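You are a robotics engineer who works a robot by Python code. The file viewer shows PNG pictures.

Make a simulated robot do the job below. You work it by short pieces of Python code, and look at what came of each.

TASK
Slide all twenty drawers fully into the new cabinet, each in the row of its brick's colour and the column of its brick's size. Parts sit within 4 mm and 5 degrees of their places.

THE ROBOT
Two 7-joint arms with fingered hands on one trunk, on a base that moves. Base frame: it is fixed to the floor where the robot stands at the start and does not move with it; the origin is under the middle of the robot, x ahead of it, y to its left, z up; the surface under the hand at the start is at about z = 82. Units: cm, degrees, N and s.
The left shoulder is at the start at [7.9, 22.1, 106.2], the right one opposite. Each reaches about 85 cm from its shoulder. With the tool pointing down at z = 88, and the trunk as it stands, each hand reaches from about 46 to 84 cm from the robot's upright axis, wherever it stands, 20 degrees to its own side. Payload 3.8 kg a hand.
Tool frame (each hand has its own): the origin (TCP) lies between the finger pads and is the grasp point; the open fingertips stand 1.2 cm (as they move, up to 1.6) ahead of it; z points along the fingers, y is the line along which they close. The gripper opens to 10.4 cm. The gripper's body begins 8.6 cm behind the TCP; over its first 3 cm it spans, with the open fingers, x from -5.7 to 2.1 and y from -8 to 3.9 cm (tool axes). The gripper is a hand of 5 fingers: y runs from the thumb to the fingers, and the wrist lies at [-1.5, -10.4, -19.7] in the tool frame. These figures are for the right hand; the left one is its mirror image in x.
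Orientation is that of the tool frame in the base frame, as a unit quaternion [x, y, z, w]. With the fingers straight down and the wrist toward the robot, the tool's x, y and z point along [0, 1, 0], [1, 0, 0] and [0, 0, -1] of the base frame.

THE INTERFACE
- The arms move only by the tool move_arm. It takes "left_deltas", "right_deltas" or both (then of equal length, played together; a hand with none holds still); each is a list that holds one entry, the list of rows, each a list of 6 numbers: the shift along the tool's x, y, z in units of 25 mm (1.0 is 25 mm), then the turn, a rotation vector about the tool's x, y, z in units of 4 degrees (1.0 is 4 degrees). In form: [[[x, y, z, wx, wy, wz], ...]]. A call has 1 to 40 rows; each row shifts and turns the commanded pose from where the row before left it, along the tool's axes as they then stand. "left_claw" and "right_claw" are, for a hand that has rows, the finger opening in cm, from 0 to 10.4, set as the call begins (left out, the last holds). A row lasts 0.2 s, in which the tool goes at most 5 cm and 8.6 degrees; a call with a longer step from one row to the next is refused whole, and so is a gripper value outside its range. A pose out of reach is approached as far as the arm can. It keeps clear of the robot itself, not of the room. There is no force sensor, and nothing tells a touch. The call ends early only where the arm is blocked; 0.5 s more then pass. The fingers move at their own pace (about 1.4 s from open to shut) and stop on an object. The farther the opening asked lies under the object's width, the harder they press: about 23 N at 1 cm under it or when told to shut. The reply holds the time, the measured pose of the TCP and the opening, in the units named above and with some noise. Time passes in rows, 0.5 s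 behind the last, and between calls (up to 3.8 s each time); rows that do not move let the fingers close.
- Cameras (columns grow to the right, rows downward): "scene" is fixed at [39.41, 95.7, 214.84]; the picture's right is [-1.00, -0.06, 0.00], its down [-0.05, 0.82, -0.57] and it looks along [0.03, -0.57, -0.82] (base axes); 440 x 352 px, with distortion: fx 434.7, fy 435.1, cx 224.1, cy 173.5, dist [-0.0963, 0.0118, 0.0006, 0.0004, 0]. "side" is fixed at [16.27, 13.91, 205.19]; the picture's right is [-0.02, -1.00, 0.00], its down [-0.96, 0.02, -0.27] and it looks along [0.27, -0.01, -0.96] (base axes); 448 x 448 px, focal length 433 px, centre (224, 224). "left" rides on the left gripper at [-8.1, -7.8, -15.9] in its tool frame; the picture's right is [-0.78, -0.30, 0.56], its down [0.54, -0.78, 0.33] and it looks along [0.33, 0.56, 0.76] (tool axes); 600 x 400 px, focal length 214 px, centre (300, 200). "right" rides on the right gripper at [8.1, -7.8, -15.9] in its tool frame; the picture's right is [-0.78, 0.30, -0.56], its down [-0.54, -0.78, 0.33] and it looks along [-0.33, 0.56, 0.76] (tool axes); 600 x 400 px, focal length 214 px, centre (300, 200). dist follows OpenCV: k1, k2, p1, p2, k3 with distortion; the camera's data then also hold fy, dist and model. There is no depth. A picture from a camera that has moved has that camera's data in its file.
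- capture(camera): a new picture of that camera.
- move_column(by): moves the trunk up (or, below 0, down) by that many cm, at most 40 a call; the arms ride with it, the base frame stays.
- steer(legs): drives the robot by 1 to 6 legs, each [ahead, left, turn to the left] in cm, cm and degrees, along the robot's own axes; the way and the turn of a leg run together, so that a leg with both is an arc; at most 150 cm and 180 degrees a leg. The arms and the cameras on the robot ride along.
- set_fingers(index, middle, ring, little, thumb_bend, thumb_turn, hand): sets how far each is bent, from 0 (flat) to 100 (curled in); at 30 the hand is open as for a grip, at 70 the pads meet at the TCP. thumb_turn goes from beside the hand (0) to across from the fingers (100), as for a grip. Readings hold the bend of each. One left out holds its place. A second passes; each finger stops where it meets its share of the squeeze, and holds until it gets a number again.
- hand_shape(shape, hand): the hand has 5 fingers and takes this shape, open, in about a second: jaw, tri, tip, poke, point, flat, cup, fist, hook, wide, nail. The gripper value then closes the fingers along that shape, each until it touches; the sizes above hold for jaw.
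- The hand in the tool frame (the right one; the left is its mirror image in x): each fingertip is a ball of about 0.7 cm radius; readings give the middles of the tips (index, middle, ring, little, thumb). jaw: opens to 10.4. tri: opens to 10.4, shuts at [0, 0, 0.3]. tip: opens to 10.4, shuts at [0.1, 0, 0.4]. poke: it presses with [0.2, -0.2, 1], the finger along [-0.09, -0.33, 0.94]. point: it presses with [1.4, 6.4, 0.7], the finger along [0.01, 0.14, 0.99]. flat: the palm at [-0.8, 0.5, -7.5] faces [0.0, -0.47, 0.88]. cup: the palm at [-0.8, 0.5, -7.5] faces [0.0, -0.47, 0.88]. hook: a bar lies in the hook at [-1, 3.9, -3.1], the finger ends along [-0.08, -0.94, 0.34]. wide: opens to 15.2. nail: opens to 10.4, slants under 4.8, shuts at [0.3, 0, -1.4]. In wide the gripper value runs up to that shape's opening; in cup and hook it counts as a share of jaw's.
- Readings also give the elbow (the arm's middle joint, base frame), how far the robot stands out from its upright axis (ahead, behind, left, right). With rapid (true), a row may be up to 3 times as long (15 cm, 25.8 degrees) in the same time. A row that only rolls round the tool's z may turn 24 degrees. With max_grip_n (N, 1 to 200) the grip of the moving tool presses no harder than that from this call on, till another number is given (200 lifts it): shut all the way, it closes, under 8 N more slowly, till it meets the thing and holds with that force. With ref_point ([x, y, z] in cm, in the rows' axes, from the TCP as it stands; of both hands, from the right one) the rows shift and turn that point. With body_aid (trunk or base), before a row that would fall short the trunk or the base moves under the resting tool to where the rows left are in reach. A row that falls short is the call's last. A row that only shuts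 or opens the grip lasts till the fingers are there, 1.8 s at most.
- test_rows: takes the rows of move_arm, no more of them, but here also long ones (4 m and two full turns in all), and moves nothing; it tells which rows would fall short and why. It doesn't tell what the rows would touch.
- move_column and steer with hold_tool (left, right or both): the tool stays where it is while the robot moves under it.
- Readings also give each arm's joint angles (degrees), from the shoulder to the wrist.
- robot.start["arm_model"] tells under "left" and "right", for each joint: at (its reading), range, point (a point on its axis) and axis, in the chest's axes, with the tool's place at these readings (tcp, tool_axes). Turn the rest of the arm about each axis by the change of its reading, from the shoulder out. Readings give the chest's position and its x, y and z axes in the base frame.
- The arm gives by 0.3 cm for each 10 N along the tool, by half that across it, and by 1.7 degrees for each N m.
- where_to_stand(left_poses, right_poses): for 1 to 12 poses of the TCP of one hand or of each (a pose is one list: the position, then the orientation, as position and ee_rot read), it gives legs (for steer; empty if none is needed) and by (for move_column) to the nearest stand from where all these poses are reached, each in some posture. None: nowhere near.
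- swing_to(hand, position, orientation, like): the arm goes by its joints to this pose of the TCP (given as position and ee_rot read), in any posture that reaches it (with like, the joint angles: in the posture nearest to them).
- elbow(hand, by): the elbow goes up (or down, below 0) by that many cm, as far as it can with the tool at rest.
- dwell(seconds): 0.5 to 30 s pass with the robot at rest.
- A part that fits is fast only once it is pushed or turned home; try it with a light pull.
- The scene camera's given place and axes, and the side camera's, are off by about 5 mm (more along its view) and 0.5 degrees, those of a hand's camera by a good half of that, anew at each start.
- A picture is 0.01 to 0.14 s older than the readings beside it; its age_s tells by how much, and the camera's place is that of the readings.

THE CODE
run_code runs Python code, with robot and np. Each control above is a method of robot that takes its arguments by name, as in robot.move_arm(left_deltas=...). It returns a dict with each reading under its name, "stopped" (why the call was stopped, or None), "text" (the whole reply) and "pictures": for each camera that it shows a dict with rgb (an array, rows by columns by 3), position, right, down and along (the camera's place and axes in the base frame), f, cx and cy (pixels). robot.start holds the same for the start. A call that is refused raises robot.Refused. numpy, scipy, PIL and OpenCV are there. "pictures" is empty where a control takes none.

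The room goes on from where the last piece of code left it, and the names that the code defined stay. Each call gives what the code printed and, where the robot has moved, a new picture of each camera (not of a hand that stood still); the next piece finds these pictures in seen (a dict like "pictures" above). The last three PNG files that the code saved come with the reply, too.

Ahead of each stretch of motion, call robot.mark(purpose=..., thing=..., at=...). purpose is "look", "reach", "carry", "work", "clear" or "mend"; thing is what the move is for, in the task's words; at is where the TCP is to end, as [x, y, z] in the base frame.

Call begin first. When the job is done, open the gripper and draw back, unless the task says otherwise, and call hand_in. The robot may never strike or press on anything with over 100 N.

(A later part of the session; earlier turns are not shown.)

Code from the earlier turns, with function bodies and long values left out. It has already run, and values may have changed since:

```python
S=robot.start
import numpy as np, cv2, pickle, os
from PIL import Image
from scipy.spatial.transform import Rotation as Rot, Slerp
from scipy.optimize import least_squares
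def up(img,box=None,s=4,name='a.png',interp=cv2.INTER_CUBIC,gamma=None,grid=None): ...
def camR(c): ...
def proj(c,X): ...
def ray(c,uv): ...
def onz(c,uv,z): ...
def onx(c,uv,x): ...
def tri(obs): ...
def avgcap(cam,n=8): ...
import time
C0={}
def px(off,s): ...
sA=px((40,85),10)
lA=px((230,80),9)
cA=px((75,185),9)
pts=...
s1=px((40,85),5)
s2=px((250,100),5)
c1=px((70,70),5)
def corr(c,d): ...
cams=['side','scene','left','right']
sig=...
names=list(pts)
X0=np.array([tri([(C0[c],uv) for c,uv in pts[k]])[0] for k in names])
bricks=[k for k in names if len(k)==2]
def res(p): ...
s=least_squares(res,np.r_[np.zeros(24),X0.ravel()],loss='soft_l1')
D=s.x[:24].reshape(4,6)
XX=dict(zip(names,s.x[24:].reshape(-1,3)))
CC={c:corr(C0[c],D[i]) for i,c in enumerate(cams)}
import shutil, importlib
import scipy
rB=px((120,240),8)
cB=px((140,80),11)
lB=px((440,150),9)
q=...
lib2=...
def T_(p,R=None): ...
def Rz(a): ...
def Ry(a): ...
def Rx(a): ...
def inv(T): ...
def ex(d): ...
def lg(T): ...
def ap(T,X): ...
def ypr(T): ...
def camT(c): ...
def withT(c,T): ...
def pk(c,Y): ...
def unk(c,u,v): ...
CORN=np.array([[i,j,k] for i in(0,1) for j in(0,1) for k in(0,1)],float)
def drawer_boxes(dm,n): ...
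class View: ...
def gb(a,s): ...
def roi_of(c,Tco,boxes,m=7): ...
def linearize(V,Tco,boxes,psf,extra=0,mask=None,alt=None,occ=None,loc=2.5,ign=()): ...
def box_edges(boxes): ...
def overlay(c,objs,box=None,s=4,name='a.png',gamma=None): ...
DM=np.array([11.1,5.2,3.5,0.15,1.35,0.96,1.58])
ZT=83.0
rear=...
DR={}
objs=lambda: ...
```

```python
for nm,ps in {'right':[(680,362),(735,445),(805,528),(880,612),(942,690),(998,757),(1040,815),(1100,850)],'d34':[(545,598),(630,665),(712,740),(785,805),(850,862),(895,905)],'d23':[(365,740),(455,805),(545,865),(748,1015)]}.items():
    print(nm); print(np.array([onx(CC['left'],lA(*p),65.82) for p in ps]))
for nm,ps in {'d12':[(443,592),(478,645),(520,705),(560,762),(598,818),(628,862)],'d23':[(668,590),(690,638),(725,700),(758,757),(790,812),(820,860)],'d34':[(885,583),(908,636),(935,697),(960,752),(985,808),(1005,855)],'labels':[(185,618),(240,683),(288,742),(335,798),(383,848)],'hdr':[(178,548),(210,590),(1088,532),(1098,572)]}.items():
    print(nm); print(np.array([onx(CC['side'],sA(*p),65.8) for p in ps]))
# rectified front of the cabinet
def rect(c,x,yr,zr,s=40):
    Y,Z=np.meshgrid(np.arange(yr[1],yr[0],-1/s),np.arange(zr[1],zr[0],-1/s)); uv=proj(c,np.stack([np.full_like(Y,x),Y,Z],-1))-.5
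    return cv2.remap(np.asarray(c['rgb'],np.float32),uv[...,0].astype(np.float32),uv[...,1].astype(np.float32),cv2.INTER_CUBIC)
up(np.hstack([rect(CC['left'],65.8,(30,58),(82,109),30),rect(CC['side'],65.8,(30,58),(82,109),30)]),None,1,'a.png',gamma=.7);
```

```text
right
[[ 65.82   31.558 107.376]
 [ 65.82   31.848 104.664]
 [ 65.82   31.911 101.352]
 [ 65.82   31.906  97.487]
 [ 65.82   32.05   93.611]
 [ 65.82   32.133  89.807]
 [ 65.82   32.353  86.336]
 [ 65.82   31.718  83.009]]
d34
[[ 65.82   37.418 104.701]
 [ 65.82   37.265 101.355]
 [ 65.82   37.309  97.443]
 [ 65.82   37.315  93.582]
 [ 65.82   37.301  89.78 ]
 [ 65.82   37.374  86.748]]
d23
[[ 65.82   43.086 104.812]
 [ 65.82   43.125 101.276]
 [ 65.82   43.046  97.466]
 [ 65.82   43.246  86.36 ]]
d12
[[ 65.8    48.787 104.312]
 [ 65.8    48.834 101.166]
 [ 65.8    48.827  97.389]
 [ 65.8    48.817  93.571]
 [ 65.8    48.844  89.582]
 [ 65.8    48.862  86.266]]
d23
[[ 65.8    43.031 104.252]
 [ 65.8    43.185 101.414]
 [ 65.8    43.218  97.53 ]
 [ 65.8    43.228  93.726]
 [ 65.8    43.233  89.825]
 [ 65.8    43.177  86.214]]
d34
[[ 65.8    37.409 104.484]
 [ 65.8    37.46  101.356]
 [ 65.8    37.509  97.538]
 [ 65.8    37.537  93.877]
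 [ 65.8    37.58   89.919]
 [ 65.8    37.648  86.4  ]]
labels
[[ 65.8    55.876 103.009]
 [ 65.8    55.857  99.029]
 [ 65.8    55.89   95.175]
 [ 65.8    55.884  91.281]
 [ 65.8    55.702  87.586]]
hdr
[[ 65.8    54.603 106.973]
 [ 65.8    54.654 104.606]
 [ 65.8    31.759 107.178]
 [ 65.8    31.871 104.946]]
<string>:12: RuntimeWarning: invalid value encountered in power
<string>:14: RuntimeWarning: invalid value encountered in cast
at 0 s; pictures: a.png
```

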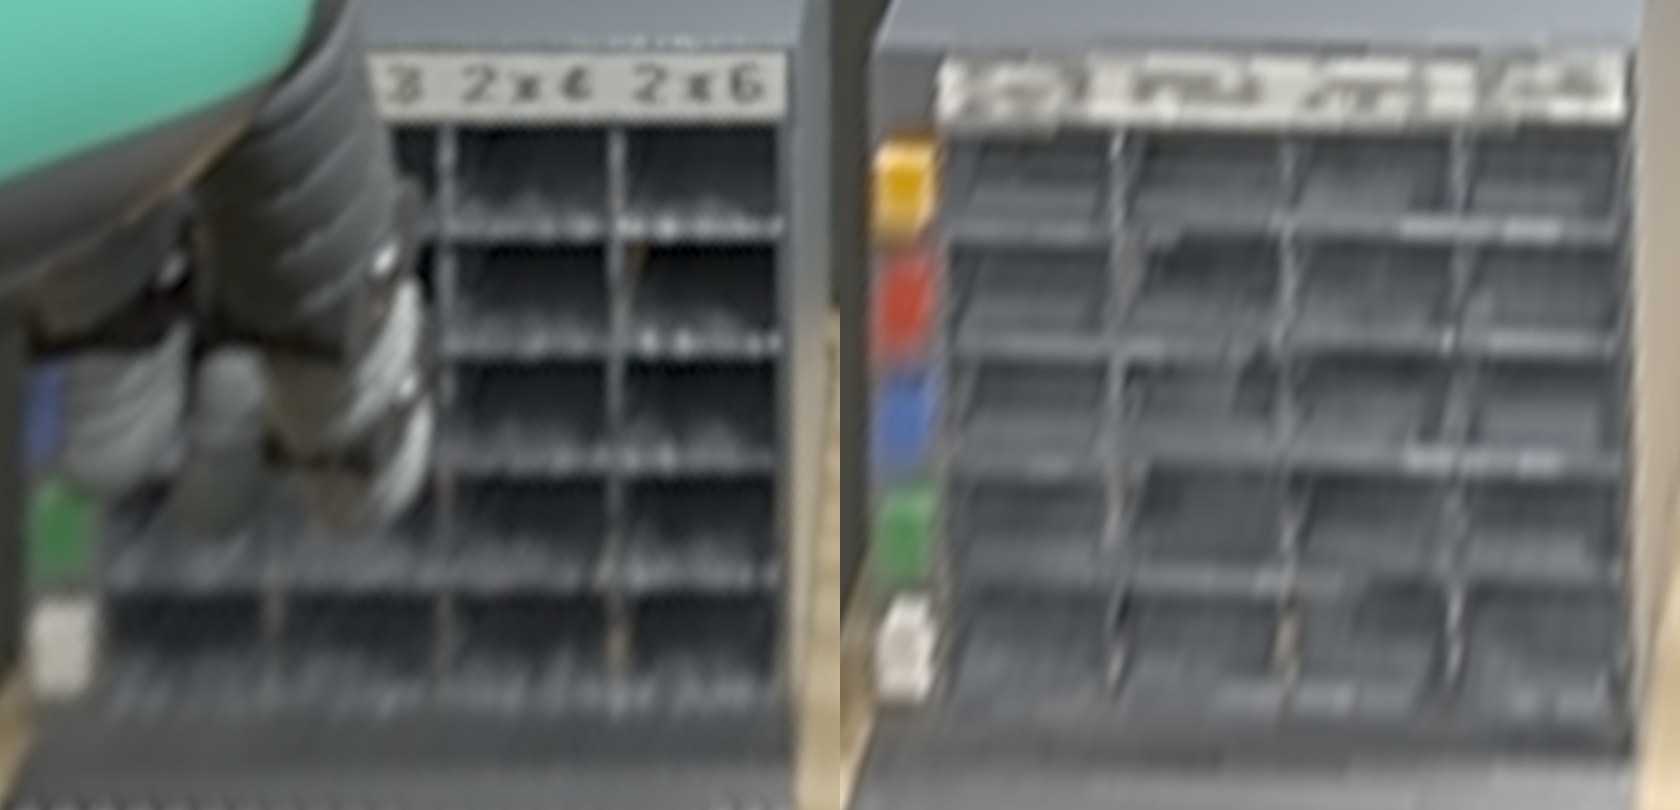

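```python
lib3 = r'''
PSF={'side':0.45,'scene':0.6,'left':0.75,'right':0.45}
SIG={'side':np.array([.4,.4,.8,.4,.4,.4]),'scene':np.array([.4,.4,.8,.4,.4,.4]),'left':np.array([.25,.25,.4,.25,.25,.25]),'right':np.array([.25,.25,.4,.25,.25,.25])}
def cam_of(pic,Pm):
    T=camT(pic['c'])
    if 'n'+pic['id'] in Pm:
        Tt=pic['tool']; T=Tt@ex(Pm['n'+pic['id']])@inv(Tt)@T
    return T@ex(Pm['c'+pic['cam']])
def obj_of(k,Pm,pic=None):
    if k=='cab': v=Pm['cab']; return T_(v[:3],Rz(v[3]))
    if k[0]=='h':
        Tt=pic['tool']
        if 'n'+pic['id'] in Pm: Tt=Tt@ex(Pm['n'+pic['id']])
        return Tt@HELD0[k]@ex(Pm[k])
    v=Pm[k]; return T_([v[0],v[1],Pm['zt'][0]],Rz(v[2]))
def boxes_of(k,Pm,dims=None):
    if k=='cab': return cab_boxes(Pm['cdim'] if dims is None else dims)
    return drawer_boxes(Pm['dm'] if dims is None else dims,int(k[2] if k[0]=='h' else k[1]))
HELD0={}
def rel(pic,k,Pm): return inv(cam_of(pic,Pm))@obj_of(k,Pm,pic)
def factor(pic,k,Pm,extra=0,dims=False,occs=()):
    Tco=rel(pic,k,Pm); b=boxes_of(k,Pm); c=pic['c']; roi=roi_of(c,Tco,b)
    if roi is None: return None
    ar=(roi[2]-roi[0])*(roi[3]-roi[1]); V=View(c,roi,4 if ar<8000 else 3 if ar<40000 else 2); dk='cdim' if k=='cab' else 'dm'; alt=[]
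    if dims:
        h=min(0.06,max(0.025,0.3*Tco[2,3]/c['f']))
        for i in range(len(Pm[dk])):
            d=np.zeros(len(Pm[dk])); d[i]=h; alt.append((boxes_of(k,Pm,Pm[dk]+d),boxes_of(k,Pm,Pm[dk]-d),h))
    To=obj_of(k,Pm,pic); occ=[(rel(pic,j,Pm),boxes_of(j,Pm)) for j in occs if j!=k and (j=='cab' or k=='cab' or np.linalg.norm(obj_of(j,Pm,pic)[:3,3]-To[:3,3])<26)]
    f=linearize(V,Tco,b,PSF[pic['cam']],extra,pic.get('mask'),alt,occ,ign=IGN if k=='cab' else ())
    if f is None: return None
    return dict(pic=pic,k=k,T0=Tco,H=f['H'],g=f['g'],dk=dk if dims else None,d0=Pm[dk].copy(),rms=f['rms'],n=f['n'],cost=f['cost'])
IGN=()
def solve(F,Pm,free,pri,extra_res=None,it=2,cov=False):
    off={};n=0
    for k in free: off[k]=n; n+=len(Pm[k])
    for _ in range(it):
        A=np.eye(n)*1e-6; b=np.zeros(n)
        for k in free:
            if k in pri:
                m,s=pri[k]; sl=np.arange(off[k],off[k]+len(Pm[k])); A[sl,sl]+=1/np.square(s); b[sl]+=(m-Pm[k])/np.square(s)
        for f in F:
            def loc(P):
                d=lg(inv(f['T0'])@rel(f['pic'],f['k'],P))
                return np.r_[d,P[f['dk']]-f['d0']] if f['dk'] else d
            d0=loc(Pm); cols=[];J=[]
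            for k in('c'+f['pic']['cam'],'n'+f['pic']['id'],f['k'],'zt',f['dk']):
                if k in off:
                    for i in range(len(Pm[k])):
                        P2=dict(Pm); P2[k]=Pm[k].copy(); P2[k][i]+=1e-3; J.append((loc(P2)-d0)/1e-3); cols.append(off[k]+i)
            if not cols: continue
            J=np.array(J).T; w=f.get('w',1); A[np.ix_(cols,cols)]+=w*J.T@f['H']@J; b[cols]+=w*J.T@(f['g']-f['H']@d0)
        if extra_res:
            r0=extra_res(Pm); J=np.zeros((len(r0),n))
            for k in free:
                for i in range(len(Pm[k])):
                    P2=dict(Pm); P2[k]=Pm[k].copy(); P2[k][i]+=1e-3; J[:,off[k]+i]=(extra_res(P2)-r0)/1e-3
            A+=J.T@J; b-=J.T@r0
        x=np.linalg.solve(A,b); Pm=dict(Pm)
        for k in free: Pm[k]=Pm[k]+x[off[k]:off[k]+len(Pm[k])]
    if cov:
        s=np.sqrt(np.diag(np.linalg.inv(A))); return Pm,{k:s[off[k]:off[k]+len(Pm[k])] for k in free}
    return Pm
def polymask(shape,polys):
    m=np.zeros(shape[:2],np.uint8)
    for p in polys: cv2.fillPoly(m,[np.array(p,np.int32)],1)
    return m
def calc(pic,Pm): return withT(pic['c'],cam_of(pic,Pm))
'''
open('lib3.py','w').write(lib3); exec(lib3)
def toolT(r,h): return T_(r[h+'_position'],Rot.from_quat(r[h+'_ee_rot']).as_matrix())
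masks={'side':polymask((448,448),[[(78,198),(130,198),(130,232),(122,232),(122,244),(157,242),(157,264),(130,262),(118,264),(104,262),(96,282),(50,282)],[(303,90),(448,90),(448,300),(405,260),(392,185),(380,154),(365,156),(348,150),(346,163),(332,163),(332,140),(303,140)]]),
'scene':polymask((352,440),[[(203,180),(220,160),(300,130),(300,200),(250,197),(230,195),(212,204),(203,202)]]),
'left':polymask((400,600),[[(0,200),(230,150),(302,180),(300,200),(282,225),(300,275),(342,300),(342,330),(0,400)]]),
'right':polymask((400,600),[[(258,305),(275,283),(310,240),(340,220),(600,200),(600,400),(330,330),(260,330)]])}
PICS=[dict(id='0'+c,cam=c,c=C0[c],mask=masks[c]) for c in cams]
for p in PICS[2:]: p['tool']=toolT(S,p['cam'])
Pm={'c'+c:D[i].copy() for i,c in enumerate(cams)}; Pm['zt']=np.array([ZT]); Pm['dm']=DM.copy()
for k in DR: v=ypr(DR[k]); Pm[k]=np.array([v[0],v[1],v[3]])
PRI={'c'+c:(np.zeros(6),SIG[c]) for c in cams}; PRI['dm']=(np.array([11.1,5.2,3.45,.15,1.35,1.0,1.58]),np.array([.3,.2,.2,.03,.3,.05,.02]))
ALL=list(DR)
t=time.time()
for extra,dims in((0.8,False),(0.4,False),(0,True),(0,True),(0,True)):
    F=[f for p in PICS for k in ALL for f in [factor(p,k,Pm,extra,dims,ALL)] if f]
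    Pm,sdv=solve(F,Pm,['c'+c for c in cams]+ALL+['zt']+(['dm'] if dims else []),PRI,cov=True)
    print(len(F),np.mean([f['rms'] for f in F]),Pm['dm'],Pm['zt'],time.time()-t)
for k in Pm: print(k,Pm[k],sdv[k])
```

```text
65 15.336842779012827 [11.1   5.2   3.5   0.15  1.35  0.96  1.58] [82.945] 0.9216690063476562
66 22.24293054233898 [11.1   5.2   3.5   0.15  1.35  0.96  1.58] [82.933] 1.8319523334503174
66 22.213464057806767 [11.07   5.218  3.39   0.137  1.188  1.012  1.577] [82.959] 4.251505613327026
65 20.095339056161734 [11.043  5.225  3.318  0.131  1.071  1.036  1.576] [83.015] 6.62224817276001
65 19.236870530935434 [11.018  5.223  3.269  0.126  1.009  1.04   1.576] [83.1] 9.010140419006348
cside [ 0.321 -0.194 -0.738 -0.193 -0.083 -0.238] [0.214 0.218 0.234 0.088 0.084 0.129]
cscene [ 0.46  -0.317  0.585 -0.599  0.53   0.024] [0.262 0.246 0.25  0.079 0.093 0.121]
cleft [-0.257 -0.003  0.321  0.03   0.373  0.042] [0.175 0.162 0.219 0.084 0.068 0.103]
cright [-0.123  0.059  0.251 -0.14  -0.1   -0.023] [0.169 0.173 0.225 0.099 0.073 0.107]
zt [83.1] [0.217]
dm [11.018  5.223  3.269  0.126  1.009  1.04   1.576] [0.007 0.004 0.007 0.002 0.037 0.036 0.007]
r2 [ 57.341  38.827 -86.79 ] [0.19  0.172 0.276]
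r4 [ 56.668  17.594 -89.954] [0.185 0.17  0.165]
y4 [ 55.309  24.012 178.667] [0.185 0.171 0.322]
w4 [ 49.66   18.624 -89.77 ] [0.184 0.166 0.153]
b4 [ 39.775  16.365 -80.575] [0.184 0.164 0.162]
g4 [37.114 22.083 91.422] [0.184 0.164 0.183]
b2 [42.454 30.228  0.275] [0.185 0.166 0.245]
y2 [44.776 36.993 91.433] [0.187 0.168 0.264]
r6 [37.051 36.973 89.089] [0.186 0.166 0.21 ]
w2 [ 70.099  -7.162 180.067] [0.201 0.181 0.192]
y3 [  69.17   -12.844 -102.343] [0.206 0.182 0.191]
g2 [ 55.505  -8.125 176.993] [0.199 0.171 0.176]
g3 [  45.903  -18.065 -178.33 ] [0.208 0.17  0.194]
b3 [  50.702  -31.688 -177.625] [0.224 0.176 0.198]
w3 [  71.526  -33.655 -179.516] [0.233 0.207 0.63 ]
w6 [ 58.655 -26.238  92.86 ] [0.219 0.176 0.216]
r3 [ 39.046 -25.488  -0.13 ] [0.216 0.172 0.181]
y6 [ 32.442 -24.991 -89.395] [0.217 0.174 0.316]
b6 [31.938 -7.708  0.386] [0.198 0.168 0.232]
g6 [33.657  7.854 91.544] [0.187 0.165 0.17 ]
at 0 s; pictures: none, as the robot has not moved
```

```python
for i in range(10):
    F=[f for p in PICS for k in ALL for f in [factor(p,k,Pm,0,True,ALL)] if f]
    Pm,sdv=solve(F,Pm,['c'+c for c in cams]+ALL+['zt','dm'],PRI,cov=True)
    print(len(F),[round(np.mean([f['rms'] for f in F if f['pic']['cam']==c]),1) for c in cams],Pm['dm'],Pm['zt'])
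for c in cams: print(c,Pm['c'+c])
def cmp(pic,k,Pm,s=6,occs=()):
    Tco=rel(pic,k,Pm); b=boxes_of(k,Pm); V=View(pic['c'],roi_of(pic['c'],Tco,b),4)
    f=linearize(V,Tco,b,PSF[pic['cam']],0,pic.get('mask'))
    return up(np.hstack([f['I'],f['M'],128+2*(f['I']-f['M'])*f['ok'][...,None]]),None,s,None)
def stack(ims,name='a.png'):
    w=max(i.shape[1] for i in ims); Image.fromarray(np.vstack([np.pad(i,((0,4),(0,w-i.shape[1]),(0,0))) for i in ims])).save(name)
stack([cmp(PICS[2],'g2',Pm,5),cmp(PICS[2],'w4',Pm,5),cmp(PICS[3],'g3',Pm,5),cmp(PICS[0],'w6',Pm,8),cmp(PICS[1],'g3',Pm,8)])
```

```text
65 [np.float64(23.4), np.float64(18.3), np.float64(13.8), np.float64(18.3)] [10.994  5.215  3.236  0.124  0.966  1.042  1.578] [83.215]
65 [np.float64(23.2), np.float64(18.2), np.float64(13.6), np.float64(18.0)] [10.971  5.203  3.209  0.122  0.942  1.044  1.578] [83.336]
65 [np.float64(23.1), np.float64(18.2), np.float64(13.5), np.float64(17.9)] [10.949  5.189  3.184  0.121  0.924  1.044  1.579] [83.459]
65 [np.float64(23.0), np.float64(18.2), np.float64(13.5), np.float64(17.7)] [10.928  5.174  3.161  0.12   0.911  1.044  1.579] [83.574]
65 [np.float64(22.9), np.float64(18.1), np.float64(13.5), np.float64(17.6)] [10.908  5.16   3.142  0.12   0.898  1.046  1.579] [83.682]
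65 [np.float64(22.8), np.float64(18.1), np.float64(13.5), np.float64(17.4)] [10.889  5.147  3.125  0.12   0.886  1.047  1.579] [83.783]
65 [np.float64(22.7), np.float64(18.0), np.float64(13.5), np.float64(17.3)] [10.871  5.136  3.111  0.119  0.875  1.049  1.579] [83.873]
65 [np.float64(22.6), np.float64(18.0), np.float64(13.6), np.float64(17.2)] [10.854  5.126  3.098  0.119  0.863  1.051  1.578] [83.957]
65 [np.float64(22.6), np.float64(18.0), np.float64(13.7), np.float64(17.0)] [10.839  5.118  3.088  0.119  0.856  1.051  1.578] [84.034]
65 [np.float64(22.5), np.float64(18.0), np.float64(13.7), np.float64(17.0)] [10.826  5.11   3.08   0.119  0.851  1.049  1.578] [84.102]
side [ 0.072 -0.205 -0.017 -0.104  0.073 -0.279]
scene [ 0.576 -0.354  2.098 -0.423  0.468  0.061]
left [-0.219 -0.207  0.144  0.194  0.361 -0.045]
right [-0.233  0.018 -0.179 -0.058  0.11  -0.054]
at 0 s; pictures: a.png
```

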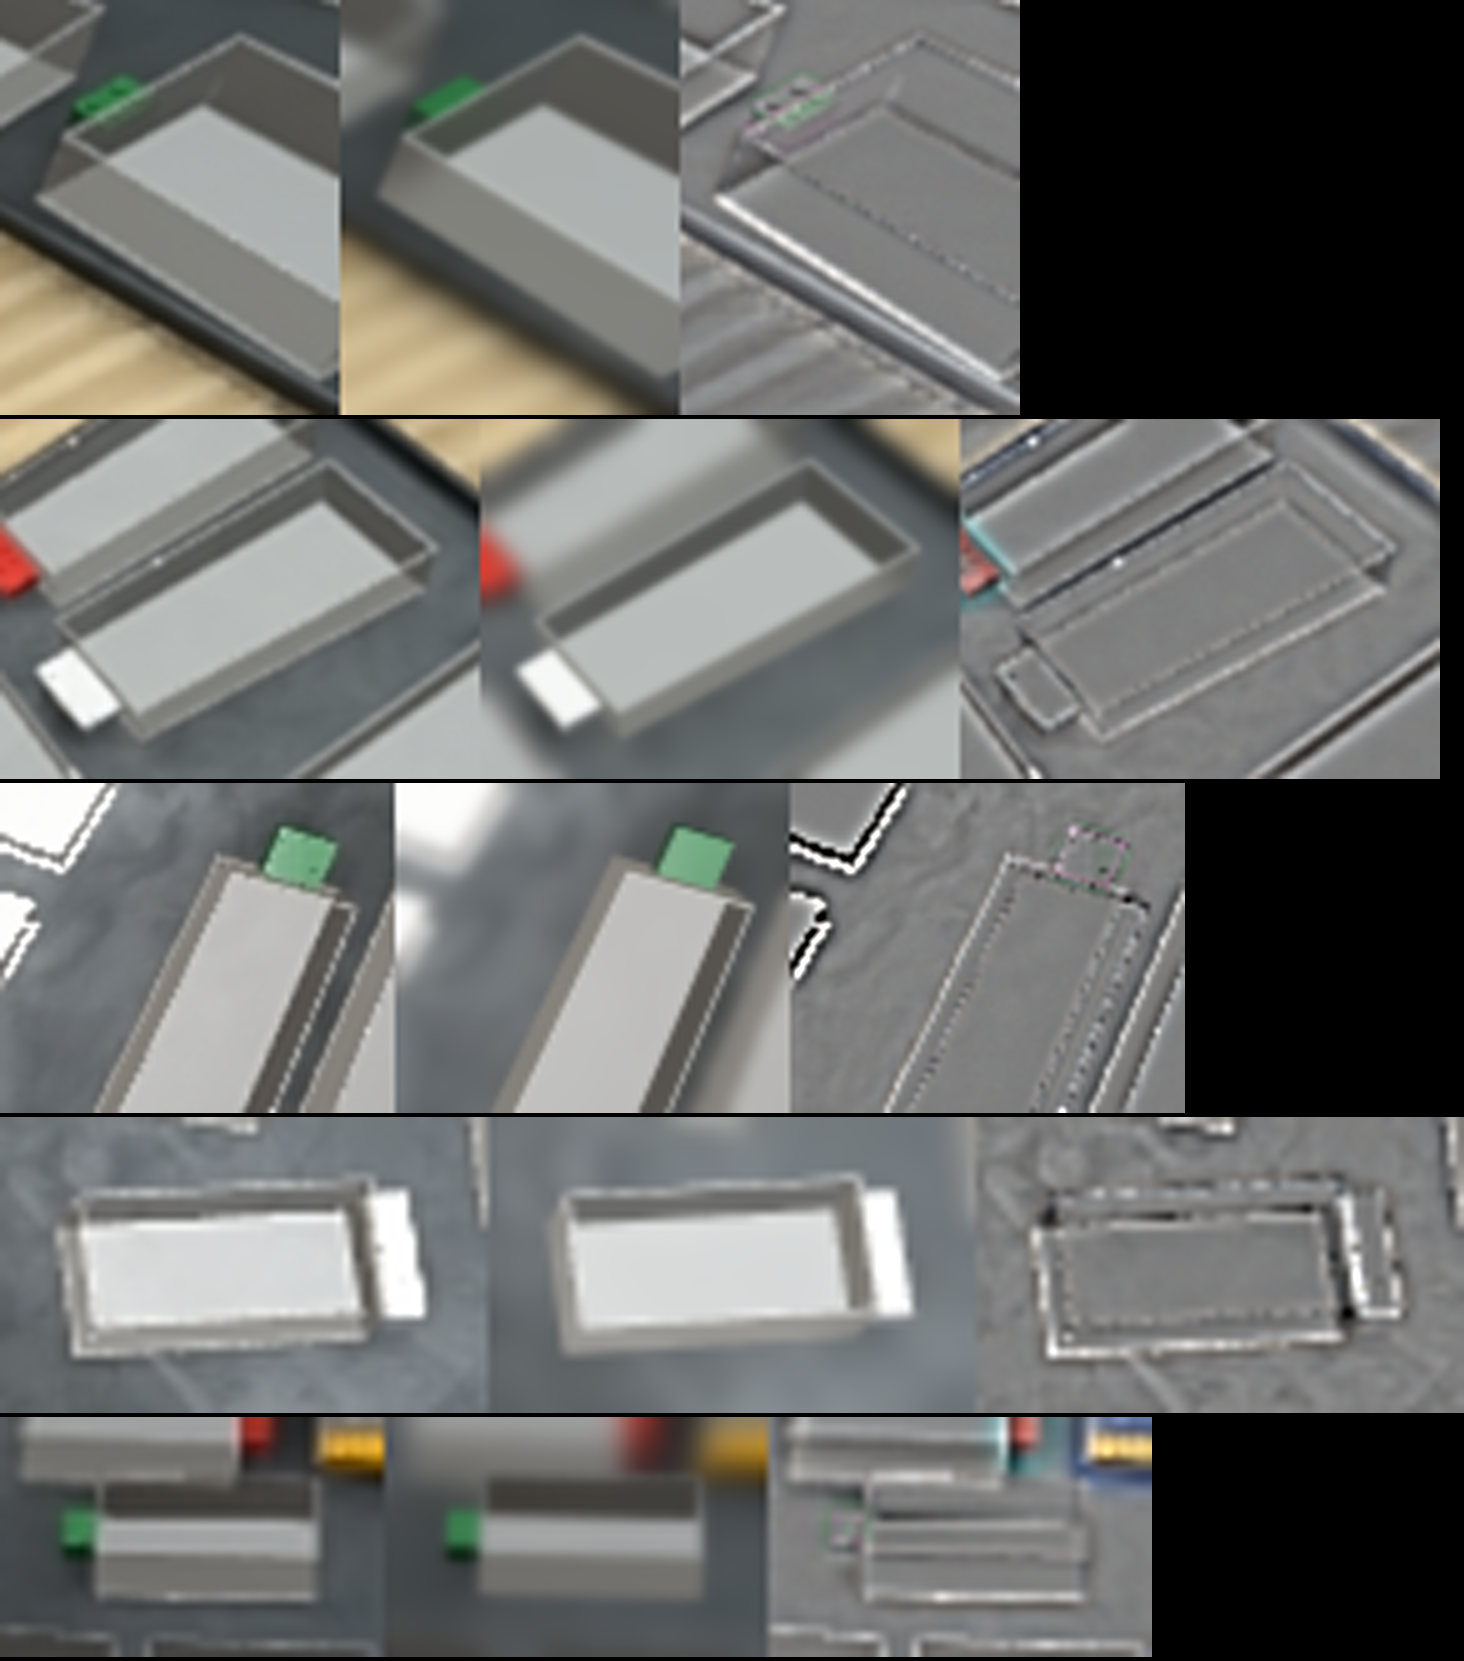

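```python
lib2b = r'''
def drawer_boxes(dm,n):
    L,W,H,t,zb,hb,db=dm; w=n*0.4-0.01
    return [((0,-W/2,0),(L,W/2,t),(17,17,18,18,2,1)),
     ((0,-W/2,t),(t,W/2,H),(3,4,5,6,2,7)),
     ((L-t,-W/2,t),(L,W/2,H),(8,9,5,6,2,7)),
     ((t,-W/2,t),(L-t,-W/2+t,H),(5,5,5,10,2,7)),
     ((t,W/2-t,t),(L-t,W/2,H),(6,6,11,6,2,7)),
     ((-db,-w,zb),(0,w,zb+hb),(12,12,13,14,15,16))]
def cast2(V,Tco,boxes):
    ids,dep=V.cast(Tco,boxes)
    if len(boxes)==6:
        wall=((ids>=3)&(ids<=6))|((ids>=8)&(ids<=11))
        i2,_=V.cast(Tco,[boxes[0],boxes[5]]); ids[wall&(i2==1)]+=20; ids[wall&(i2>=12)&(i2<=16)]=19
    return ids,dep
GAM={'side':1.,'scene':1.,'left':1.,'right':1.}
YC=np.array([[.52,1.02,.19],[.25,-.21,-.04],[-.08,-.17,.25]],np.float32).T
def linearize(V,Tco,boxes,psf,extra=0,mask=None,alt=None,occ=None,loc=2.5,ign=()):
    sig0,pre,gam=psf
    ids,dep=cast2(V,Tco,boxes); sig=np.hypot(sig0,extra); faces,Cv=V.cover(ids,sig)
    I=gb((200*(np.maximum(V.img,0)/200)**gam/gam**.5).astype(np.float32)@YC,np.hypot(pre,extra)); ok=np.ones((V.h,V.w),np.float32)
    ok*=gb((V.img.min(-1)>246).astype(np.float32),max(sig,.8))<0.05
    if mask is not None:
        x0,y0,x1,y1=V.roi; ok*=(gb(mask[y0:y1,x0:x1].astype(np.float32),max(sig,.5))<0.03)
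    if occ:
        i2=np.zeros_like(ids); d2=np.where(ids>0,dep,1e4).astype(np.float32)
        for To,bo in occ: V.cast(To,bo,i2,d2)
        oc=cv2.resize(((i2>0)&(ids>0)).astype(np.float32),(V.w,V.h),interpolation=cv2.INTER_AREA); ok*=(gb(oc,max(sig,.8))<0.03)
    for f in ign:
        if f in faces: ok*=Cv[...,faces.index(f)]<0.05
    k=2*int(round(1.2+1.2*sig))+1
    sil=cv2.resize((ids>0).astype(np.float32),(V.w,V.h),interpolation=cv2.INTER_AREA)
    pure=(cv2.dilate((sil>.3).astype(np.uint8),cv2.getStructuringElement(cv2.MORPH_ELLIPSE,(k,k)))==0).astype(np.float32); sb=.7+sig
    den=gb(pure,sb)+1e-12; B=gb(I*pure[...,None],sb)/den[...,None]
    ok*=~((den<1e-4)&(Cv[...,0]>.02))
    use=(Cv[...,0]<0.98)&(ok>0)
    if use.sum()<30: return None
    A=Cv[use][:,1:]; y=(I-B*Cv[...,:1])[use]; w=np.ones(len(A)); prior=(A.T@I[use])/(A.sum(0)[:,None]+1e-6)
    for it in range(3):
        col=np.linalg.solve((A.T*w)@A+.2*np.eye(A.shape[1]),(A.T*w)@y+.2*prior); e=np.linalg.norm(y-A@col,axis=1); w=1/(1+(e/18)**2)
    F=[B]; r0=(I-B*Cv[...,:1]-Cv[...,1:]@col).astype(np.float32)
    for k in range(1,len(faces)):
        pu=((Cv[...,k]>0.95)*ok).astype(np.float32)
        if pu.sum()>6: F.append(col[k-1]+gb(r0*pu[...,None],loc+sig)/(gb(pu,loc+sig)[...,None]+0.03))
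        else: F.append(np.broadcast_to(col[k-1],I.shape))
    F=np.stack(F,2).astype(np.float32); M=np.einsum('hwk,hwkc->hwc',Cv,F); r=I-M
    gx=np.einsum('hwk,hwkc->hwc',np.gradient(Cv,axis=1),F); gy=np.einsum('hwk,hwkc->hwc',np.gradient(Cv,axis=0),F)
    g2=(gx**2+gy**2).sum(-1); k=2*int(1.5+sig)+1
    dm_=cv2.erode(dep.reshape(V.h,V.ss,V.w,V.ss).min((1,3)),np.ones((k,k),np.uint8))
    sel=(g2>4)&(ok>0)&(dm_<1e3)
    if sel.sum()<20: return None
    Y=V.dp[sel]*dm_[sel][:,None]; Xo=ap(inv(Tco),Y); uv=pk(V.c,Y); J=[]
    for i in range(6):
        d=np.zeros(6); d[i]=0.01; fl=(pk(V.c,ap(Tco@ex(d),Xo))-uv)/0.01
        J.append(-(gx[sel]*fl[:,:1]+gy[sel]*fl[:,1:]))
    for bp,bm,h in (alt or []):
        _,Cp=V.cover(cast2(V,Tco,bp)[0],sig,faces); _,Cm=V.cover(cast2(V,Tco,bm)[0],sig,faces)
        J.append(np.einsum('nk,nkc->nc',(Cp-Cm)[sel],F[sel])/(2*h))
    J=np.stack(J,-1); e2=gb((r**2).sum(-1)*ok,1.0+sig)[sel]; gg=gb(g2,1.0+sig)[sel]
    s2=7.**2+gg*(0.25+extra*.5)**2; w=1/s2/(1+e2/s2)**2/(1+6*sig**2)
    H=np.einsum('n,nci,ncj->ij',w,J,J); g=np.einsum('n,nci,nc->i',w,J,r[sel])
    return dict(H=H,g=g,rms=float(np.sqrt(np.median(e2))),n=int(sel.sum()),M=M,I=I,ok=ok,cost=float(np.mean(np.log1p(e2/s2))),rel=float(np.sqrt(np.median(e2/gg))))
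def cmp(pic,k,Pm,s=6):
    Tco=rel(pic,k,Pm); b=boxes_of(k,Pm); V=View(pic['c'],roi_of(pic['c'],Tco,b),4)
    f=linearize(V,Tco,b,PSF[pic['cam']],0,pic.get('mask'),ign=IGN if k=='cab' else ()); Q=np.linalg.inv(YC)
    return up(np.hstack([f['I']@Q,f['M']@Q,128+2*((f['I']-f['M'])@Q)*f['ok'][...,None]]),None,s,None)
def stack(ims,name='a.png'):
    w=max(i.shape[1] for i in ims); Image.fromarray(np.vstack([np.pad(i,((0,4),(0,w-i.shape[1]),(0,0))) for i in ims])).save(name)
'''
open('lib2b.py','w').write(lib2b); exec(lib2b)
PSF={'side':(.55,.5,1.),'scene':(.55,0,1.),'left':(.7,0,1.),'right':(.55,.5,1.)}
Pm={'c'+c:D[i].copy() for i,c in enumerate(cams)}; Pm['zt']=np.array([ZT]); Pm['dm']=DM.copy()
for k in DR: v=ypr(DR[k]); Pm[k]=np.array([v[0],v[1],v[3]])
def run(n,extra=0,dims=True):
    global Pm,sdv,F
    for i in range(n):
        F=[f for p in PICS for k in ALL for f in [factor(p,k,Pm,extra,dims,ALL)] if f]
        Pm,sdv=solve(F,Pm,['c'+c for c in cams]+ALL+['zt']+(['dm'] if dims else []),PRI,cov=True)
        print(len(F),[float(round(np.mean([f['rms'] for f in F if f['pic']['cam']==c]),1)) for c in cams],Pm['dm'],Pm['zt'])
run(2,.7,False); run(6)
for p,ks in((PICS[0],['w6','r4','g4','g3']),(PICS[1],['g3','w6','g2','g4']),(PICS[2],['g2','r4','b4','g4']),(PICS[3],['g3','w6','w2','w4'])):
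    Vs=[(View(p['c'],roi_of(p['c'],rel(p,k,Pm),boxes_of(k,Pm)),4),rel(p,k,Pm),boxes_of(k,Pm)) for k in ks]
    print(p['cam'])
    for gam in(1,1.5,2.2):
        print(gam,[[round(float(np.mean([linearize(V,T,b,(s,pre,gam),0,p['mask'])['rel'] for V,T,b in Vs])),2) for s in(.3,.45,.6,.75,.9)] for pre in(0,.5,.7)])
```

```text
65 [10.2, 11.9, 9.5, 9.3] [11.1   5.2   3.5   0.15  1.35  0.96  1.58] [82.832]
66 [9.1, 11.6, 8.6, 8.2] [11.1   5.2   3.5   0.15  1.35  0.96  1.58] [82.727]
66 [15.2, 15.8, 11.6, 13.4] [11.085  5.205  3.453  0.143  1.291  0.962  1.58 ] [82.696]
65 [14.7, 15.5, 11.1, 11.9] [11.07   5.203  3.421  0.138  1.244  0.969  1.581] [82.7]
65 [14.5, 15.2, 10.6, 11.4] [11.058  5.199  3.397  0.135  1.209  0.975  1.583] [82.702]
65 [14.5, 15.1, 10.3, 10.8] [11.05   5.196  3.382  0.134  1.182  0.978  1.586] [82.691]
65 [14.5, 15.1, 10.1, 10.2] [11.045  5.193  3.368  0.133  1.166  0.979  1.59 ] [82.672]
65 [14.4, 15.0, 9.8, 9.8] [11.043  5.192  3.356  0.132  1.15   0.983  1.593] [82.649]
side
1 [[0.37, 0.44, 0.62, 0.81, 0.97], [0.29, 0.3, 0.4, 0.55, 0.68], [0.3, 0.25, 0.24, 0.3, 0.4]]
1.5 [[0.37, 0.43, 0.6, 0.78, 0.95], [0.29, 0.29, 0.39, 0.53, 0.66], [0.3, 0.25, 0.24, 0.29, 0.38]]
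2.2 [[0.37, 0.44, 0.61, 0.78, 0.93], [0.29, 0.31, 0.4, 0.53, 0.65], [0.31, 0.26, 0.25, 0.3, 0.38]]
scene
1 [[0.39, 0.41, 0.53, 0.64, 0.78], [0.36, 0.34, 0.39, 0.49, 0.6], [0.4, 0.34, 0.31, 0.35, 0.43]]
1.5 [[0.38, 0.4, 0.51, 0.63, 0.75], [0.35, 0.33, 0.38, 0.45, 0.57], [0.39, 0.33, 0.3, 0.33, 0.39]]
2.2 [[0.37, 0.39, 0.49, 0.61, 0.73], [0.34, 0.31, 0.36, 0.43, 0.54], [0.38, 0.33, 0.28, 0.3, 0.35]]
left
1 [[0.36, 0.33, 0.34, 0.42, 0.56], [0.38, 0.34, 0.31, 0.35, 0.45], [0.42, 0.36, 0.31, 0.3, 0.34]]
1.5 [[0.36, 0.32, 0.33, 0.39, 0.52], [0.38, 0.33, 0.29, 0.32, 0.4], [0.42, 0.36, 0.3, 0.28, 0.32]]
2.2 [[0.37, 0.33, 0.34, 0.4, 0.5], [0.39, 0.34, 0.3, 0.32, 0.38], [0.43, 0.37, 0.3, 0.28, 0.3]]
right
1 [[0.29, 0.32, 0.45, 0.61, 0.78], [0.29, 0.26, 0.28, 0.4, 0.54], [0.33, 0.29, 0.22, 0.23, 0.31]]
1.5 [[0.3, 0.32, 0.45, 0.61, 0.77], [0.29, 0.26, 0.28, 0.39, 0.52], [0.33, 0.28, 0.22, 0.22, 0.3]]
2.2 [[0.33, 0.35, 0.46, 0.61, 0.77], [0.3, 0.27, 0.3, 0.4, 0.51], [0.32, 0.28, 0.24, 0.23, 0.3]]
at 0 s; pictures: none, as the robot has not moved
```

```python
PSF={'side':(.55,.7,1.3),'scene':(.6,.7,2.),'left':(.65,.5,1.7),'right':(.65,.7,1.3)}
run(10)
for c in cams: print(c,Pm['c'+c])
stack([cmp(PICS[2],'g2',Pm,5),cmp(PICS[2],'w4',Pm,5),cmp(PICS[3],'g3',Pm,5),cmp(PICS[0],'w6',Pm,8),cmp(PICS[1],'g3',Pm,8)])
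```

```text
65 [9.0, 7.8, 6.9, 6.8] [11.033  5.192  3.332  0.125  1.159  0.977  1.584] [82.708]
65 [8.7, 7.7, 6.6, 6.6] [11.023  5.191  3.319  0.122  1.163  0.973  1.579] [82.769]
65 [8.6, 7.7, 6.5, 6.6] [11.011  5.188  3.309  0.12   1.159  0.974  1.575] [82.836]
65 [8.5, 7.7, 6.4, 6.5] [10.999  5.185  3.302  0.119  1.159  0.973  1.573] [82.895]
65 [8.4, 7.7, 6.4, 6.5] [10.989  5.182  3.295  0.118  1.154  0.975  1.573] [82.945]
65 [8.4, 7.7, 6.4, 6.5] [10.979  5.179  3.289  0.117  1.152  0.975  1.572] [82.996]
65 [8.4, 7.7, 6.4, 6.5] [10.97   5.176  3.283  0.117  1.147  0.977  1.572] [83.049]
65 [8.4, 7.7, 6.4, 6.4] [10.96   5.173  3.277  0.117  1.142  0.978  1.572] [83.1]
65 [8.3, 7.7, 6.4, 6.4] [10.951  5.169  3.271  0.117  1.137  0.979  1.571] [83.147]
65 [8.4, 7.7, 6.4, 6.4] [10.942  5.166  3.266  0.117  1.134  0.978  1.571] [83.194]
side [ 0.435 -0.149 -0.592 -0.141 -0.173 -0.222]
scene [ 0.371 -0.452  0.819 -0.651  0.547  0.038]
left [-0.248 -0.113  0.249 -0.026  0.246  0.122]
right [-0.31   0.052  0.064 -0.056  0.007 -0.038]
at 0 s; pictures: a.png
```

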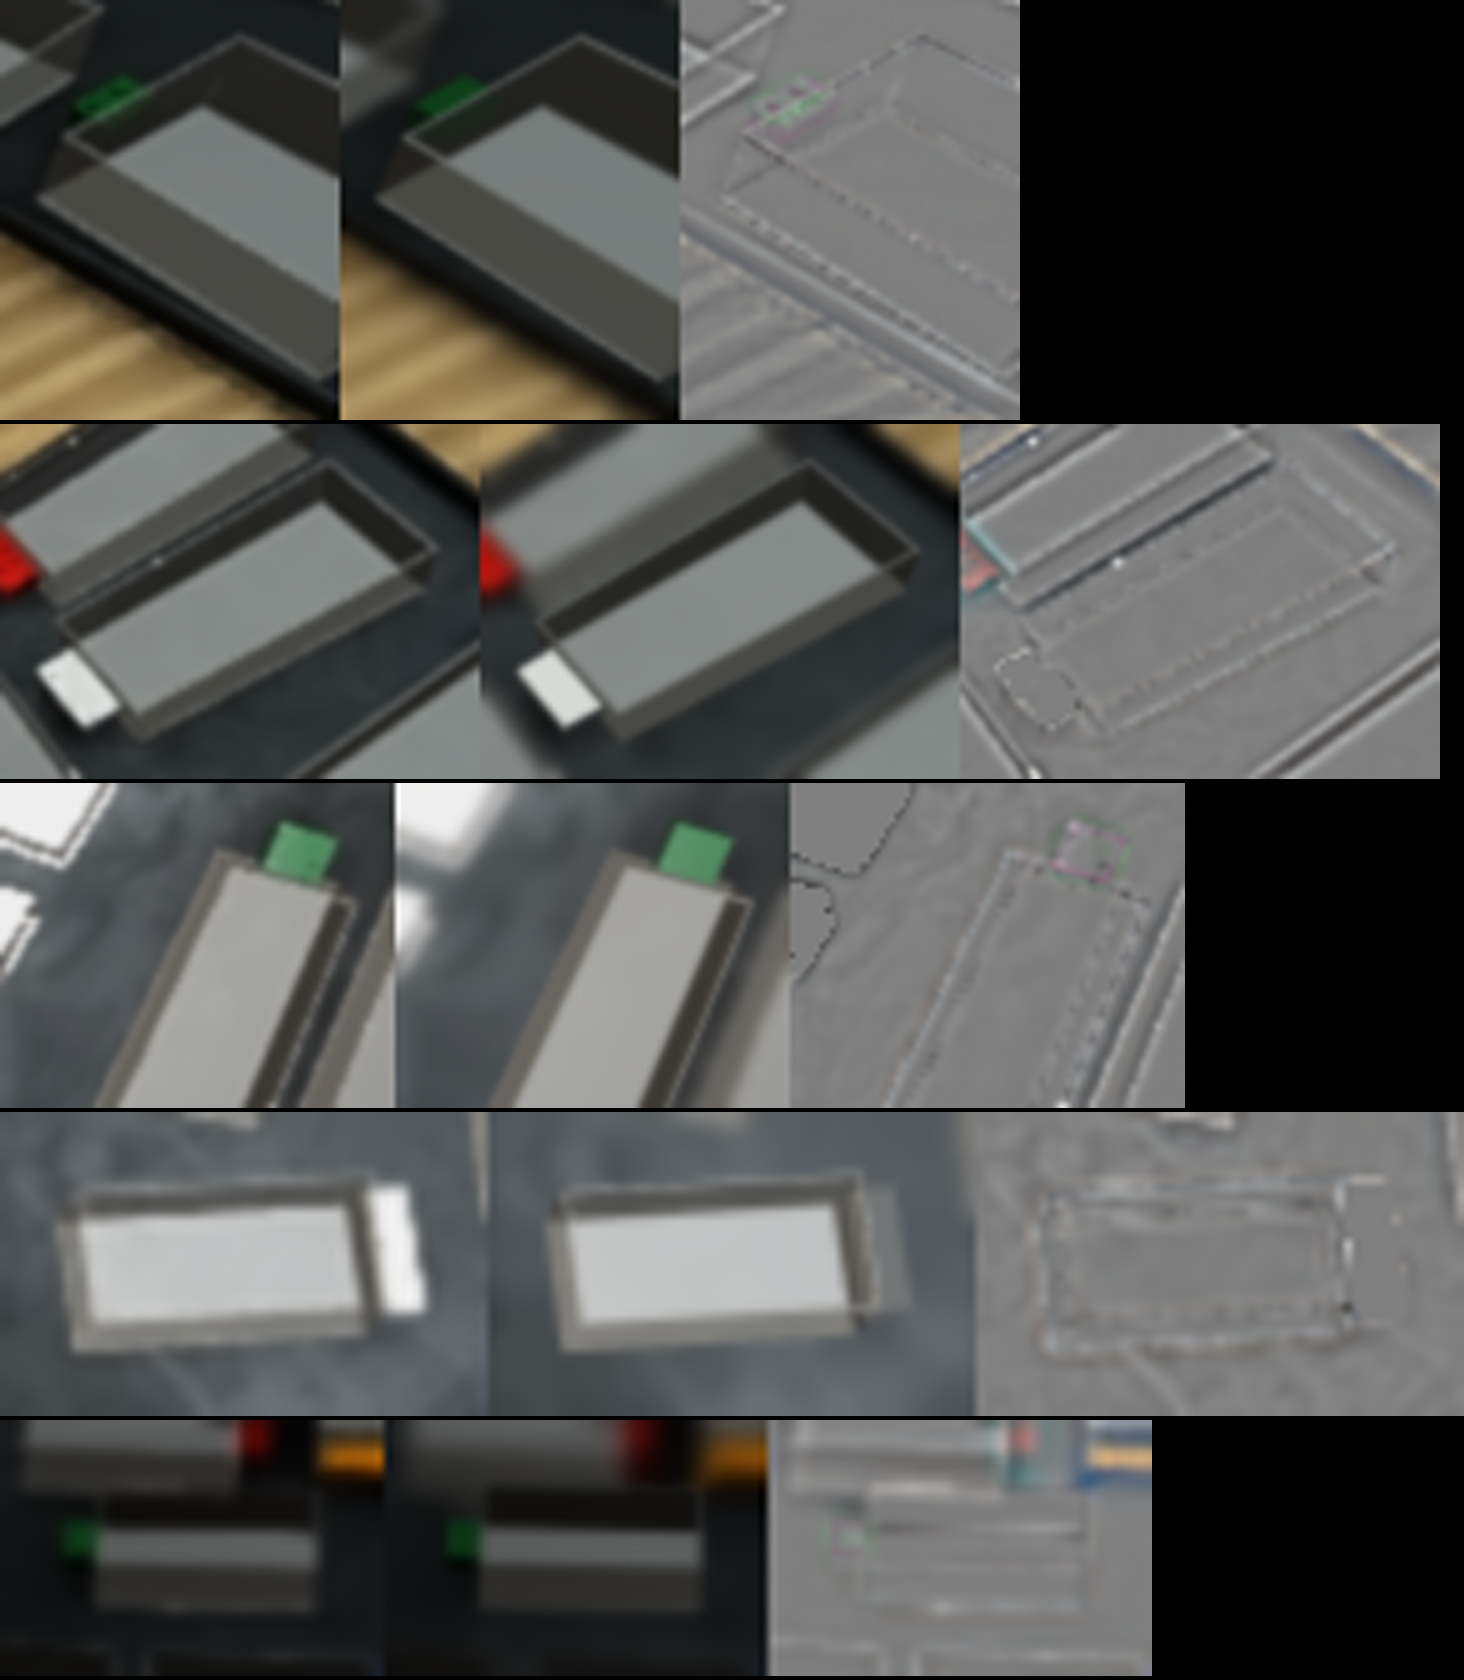

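```python
Pm['dm']=np.array([11.0,5.2,3.3,.12,1.17,.96,1.58]); run(5,0,False)
for k in ['c'+c for c in cams]+ALL: print(k,Pm[k])
CC={p['cam']:calc(p,Pm) for p in PICS}
for k in ['TBL','TBR','TFL','TFR','BFL','BFR','tabNL','tabNR','tray1FR','tray2FL']: print(k,tri([(CC[c],uv) for c,uv in pts[k]])[0])
o,d=ray(CC['scene'],cA(405,378))
for z in(125,130,135,140):
    X=o+d*(z-o[2])/d[2]; print('shelf corner',X,proj(CC['side'],[X[0],40,z]))
lib4 = r'''
class Arm:
    def __init__(s,m):
        s.at=np.array(m['at']); s.rng=np.array(m['range']); s.pt=np.array(m['point']); s.ax=np.array(m['axis']); s.ax/=np.linalg.norm(s.ax,axis=1)[:,None]
        u,_,vt=np.linalg.svd(np.array(m['tool_axes']).T); s.T0=T_(m['tcp'],u@vt)
        s.K=[np.array([[0,-a[2],a[1]],[a[2],0,-a[0]],[-a[1],a[0],0]]) for a in s.ax]; s.K2=[k@k for k in s.K]
    def fk(s,q,full=False):
        R=np.eye(3); p=np.zeros(3); P=[];A=[]
        for i in range(7):
            P.append(R@s.pt[i]+p); A.append(R@s.ax[i]); a=np.radians(q[i]-s.at[i])
            Ri=np.eye(3)+np.sin(a)*s.K[i]+(1-np.cos(a))*s.K2[i]; p=p+R@(s.pt[i]-Ri@s.pt[i]); R=R@Ri
        T=T_(p,R)@s.T0
        return (T,np.array(P),np.array(A)) if full else T
    def ik(s,T,q0,it=40,mar=3,pull=0.0):
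        q=np.array(q0,float); lo=s.rng[:,0]+mar; hi=s.rng[:,1]-mar; mid=(lo+hi)/2; hf=(hi-lo)/2
        for k in range(it):
            Tc,P,A=s.fk(q,True); e=np.r_[T[:3,3]-Tc[:3,3],20*cv2.Rodrigues(T[:3,:3]@Tc[:3,:3].T)[0].ravel()]
            err=np.linalg.norm(e)
            if err<.02 and (not pull or k>5): break
            J=np.vstack([np.cross(A,Tc[:3,3]-P).T,20*A.T]); fr=np.ones(7)
            for _ in range(3):
                Jf=J*fr; Ji=Jf.T@np.linalg.inv(Jf@Jf.T+np.eye(6)*(.05+.3*min(err,10))); dq=np.degrees(Ji@e)
                if pull and k<6: dq+=(np.eye(7)-Ji@Jf)@(-pull*fr*((q-mid)/hf)**5*10)
                bad=((q>=hi)&(dq>0)|(q<=lo)&(dq<0))&(fr>0)
                if not bad.any(): break
                fr[bad]=0
            q=np.clip(q+dq*min(1,25/np.abs(dq).max()),lo,hi)
        return q,err
def chestT(r): 
    u,_,vt=np.linalg.svd(np.array(r['chest axes']).T); return T_(r['chest position'],u@vt)
def toolT(r,h): return T_(r[h+'_position'],Rot.from_quat(r[h+'_ee_rot']).as_matrix())
def pose7(T): return [float(v) for v in np.r_[T[:3,3],Rot.from_matrix(T[:3,:3]).as_quat()]]
RDOWN=np.array([[0,1,0],[1,0,0],[0,0,-1.]])
'''
open('lib4.py','w').write(lib4); exec(lib4)
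ARM={h:Arm(S['arm_model'][h]) for h in('left','right')}
for h in ARM: print(h,(chestT(S)@ARM[h].fk(S[h+'_joint angles']))[:3,3])
GC=T_([-0.73,0,2.2],RDOWN)
ROWS='yrbgw'; COLS='2346'
def slot0(k): return T_([65.8,51.7-5.7*COLS.index(k[1]),101.4-3.87*ROWS.index(k[0])])
def ws(ps,h='left'):
    r=robot.where_to_stand(**{h+'_poses':[pose7(T) for T in ps]}); return r['text']
for k in ALL:
    ps=[obj_of(k,Pm)@GC,slot0(k)@T_([-12,0,0])@GC,slot0(k)@T_([-5,0,0])@GC]
    t=time.time(); print(k,ws(ps),round(time.time()-t,1))
```

```text
65 [8.6, 7.8, 7.1, 7.0] [11.    5.2   3.3   0.12  1.17  0.96  1.58] [83.113]
65 [8.5, 7.7, 6.9, 6.9] [11.    5.2   3.3   0.12  1.17  0.96  1.58] [83.05]
65 [8.5, 7.7, 6.7, 6.8] [11.    5.2   3.3   0.12  1.17  0.96  1.58] [83.002]
65 [8.4, 7.7, 6.6, 6.6] [11.    5.2   3.3   0.12  1.17  0.96  1.58] [82.963]
65 [8.4, 7.7, 6.6, 6.6] [11.    5.2   3.3   0.12  1.17  0.96  1.58] [82.932]
cside [ 0.527 -0.185 -0.821 -0.171 -0.224 -0.222]
cscene [ 0.331 -0.384  0.402 -0.674  0.556  0.031]
cleft [-0.265 -0.05   0.3   -0.049  0.244  0.132]
cright [-0.267  0.081  0.168 -0.044 -0.033 -0.013]
r2 [ 57.433  38.945 -86.874]
r4 [ 56.695  17.706 -89.8  ]
y4 [ 55.36   24.144 178.525]
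w4 [ 49.679  18.732 -89.87 ]
b4 [ 39.784  16.458 -80.505]
g4 [37.101 22.223 91.452]
b2 [42.525 30.345  0.382]
y2 [44.823 37.172 91.483]
r6 [37.118 37.179 88.998]
w2 [ 70.139  -7.033 180.214]
y3 [  69.22   -12.749 -102.304]
g2 [ 55.488  -8.004 177.15 ]
g3 [  45.905  -17.963 -178.47 ]
b3 [  50.704  -31.606 -177.768]
w3 [  71.504  -33.464 -179.297]
w6 [ 58.673 -26.139  92.823]
r3 [ 39.065 -25.378  -0.168]
y6 [ 32.476 -24.927 -89.514]
b6 [31.974 -7.577  0.413]
g6 [33.683  7.983 91.435]
TBL [ 76.97   56.925 107.527]
TBR [ 77.397  31.586 107.144]
TFL [ 65.752  56.954 107.373]
TFR [ 65.837  31.556 107.281]
BFL [64.108 57.614 83.05 ]
BFR [64.246 31.468 83.259]
tabNL [25.735 59.909 82.667]
tabNR [ 26.078 -37.458  82.377]
tray1FR [60.935  4.664 83.47 ]
tray2FL [74.463 -4.173 83.061]
shelf corner [ 64.827  50.399 125.   ] [ 95.037 104.332]
shelf corner [ 63.394  52.892 130.   ] [87.251 97.403]
shelf corner [ 61.961  55.385 135.   ] [78.46  89.579]
shelf corner [ 60.528  57.877 140.   ] [68.454 80.675]
left [ 39.223  34.811 117.984]
right [ 59.525 -10.877 121.688]
r2 legs: [[7.5, 15.0, 0.0]]
by: 0.0 0.9
r4 legs: []
by: 0.0 0.7
y4 legs: [[0.0, 0.0, -15.0]]
by: -10.0 0.4
w4 legs: []
by: 0.0 0.5
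b4 legs: []
by: 0.0 0.4
g4 legs: []
by: 0.0 0.7
b2 legs: []
by: 0.0 0.7
y2 legs: [[0.0, 7.5, 0.0]]
by: 0.0 0.6
r6 legs: []
by: 0.0 0.5
w2 legs: None
by: None 0.6
y3 legs: [[0.0, 0.0, -30.0]]
by: 0.0 0.6
g2 legs: [[0.0, 0.0, -30.0]]
by: -10.0 0.6
g3 legs: [[0.0, 0.0, -30.0]]
by: -10.0 0.4
b3 legs: [[0.0, -7.5, 0.0], [0.0, 0.0, -30.0]]
by: -10.0 0.3
w3 legs: None
by: None 0.4
w6 legs: [[0.0, -15.0, 0.0], [0.0, 0.0, -30.0]]
by: -10.0 0.3
r3 legs: []
by: 0.0 0.4
y6 legs: []
by: 0.0 0.5
b6 legs: []
by: 0.0 0.4
g6 legs: []
by: 0.0 0.4
at 0 s; pictures: scene, side
```

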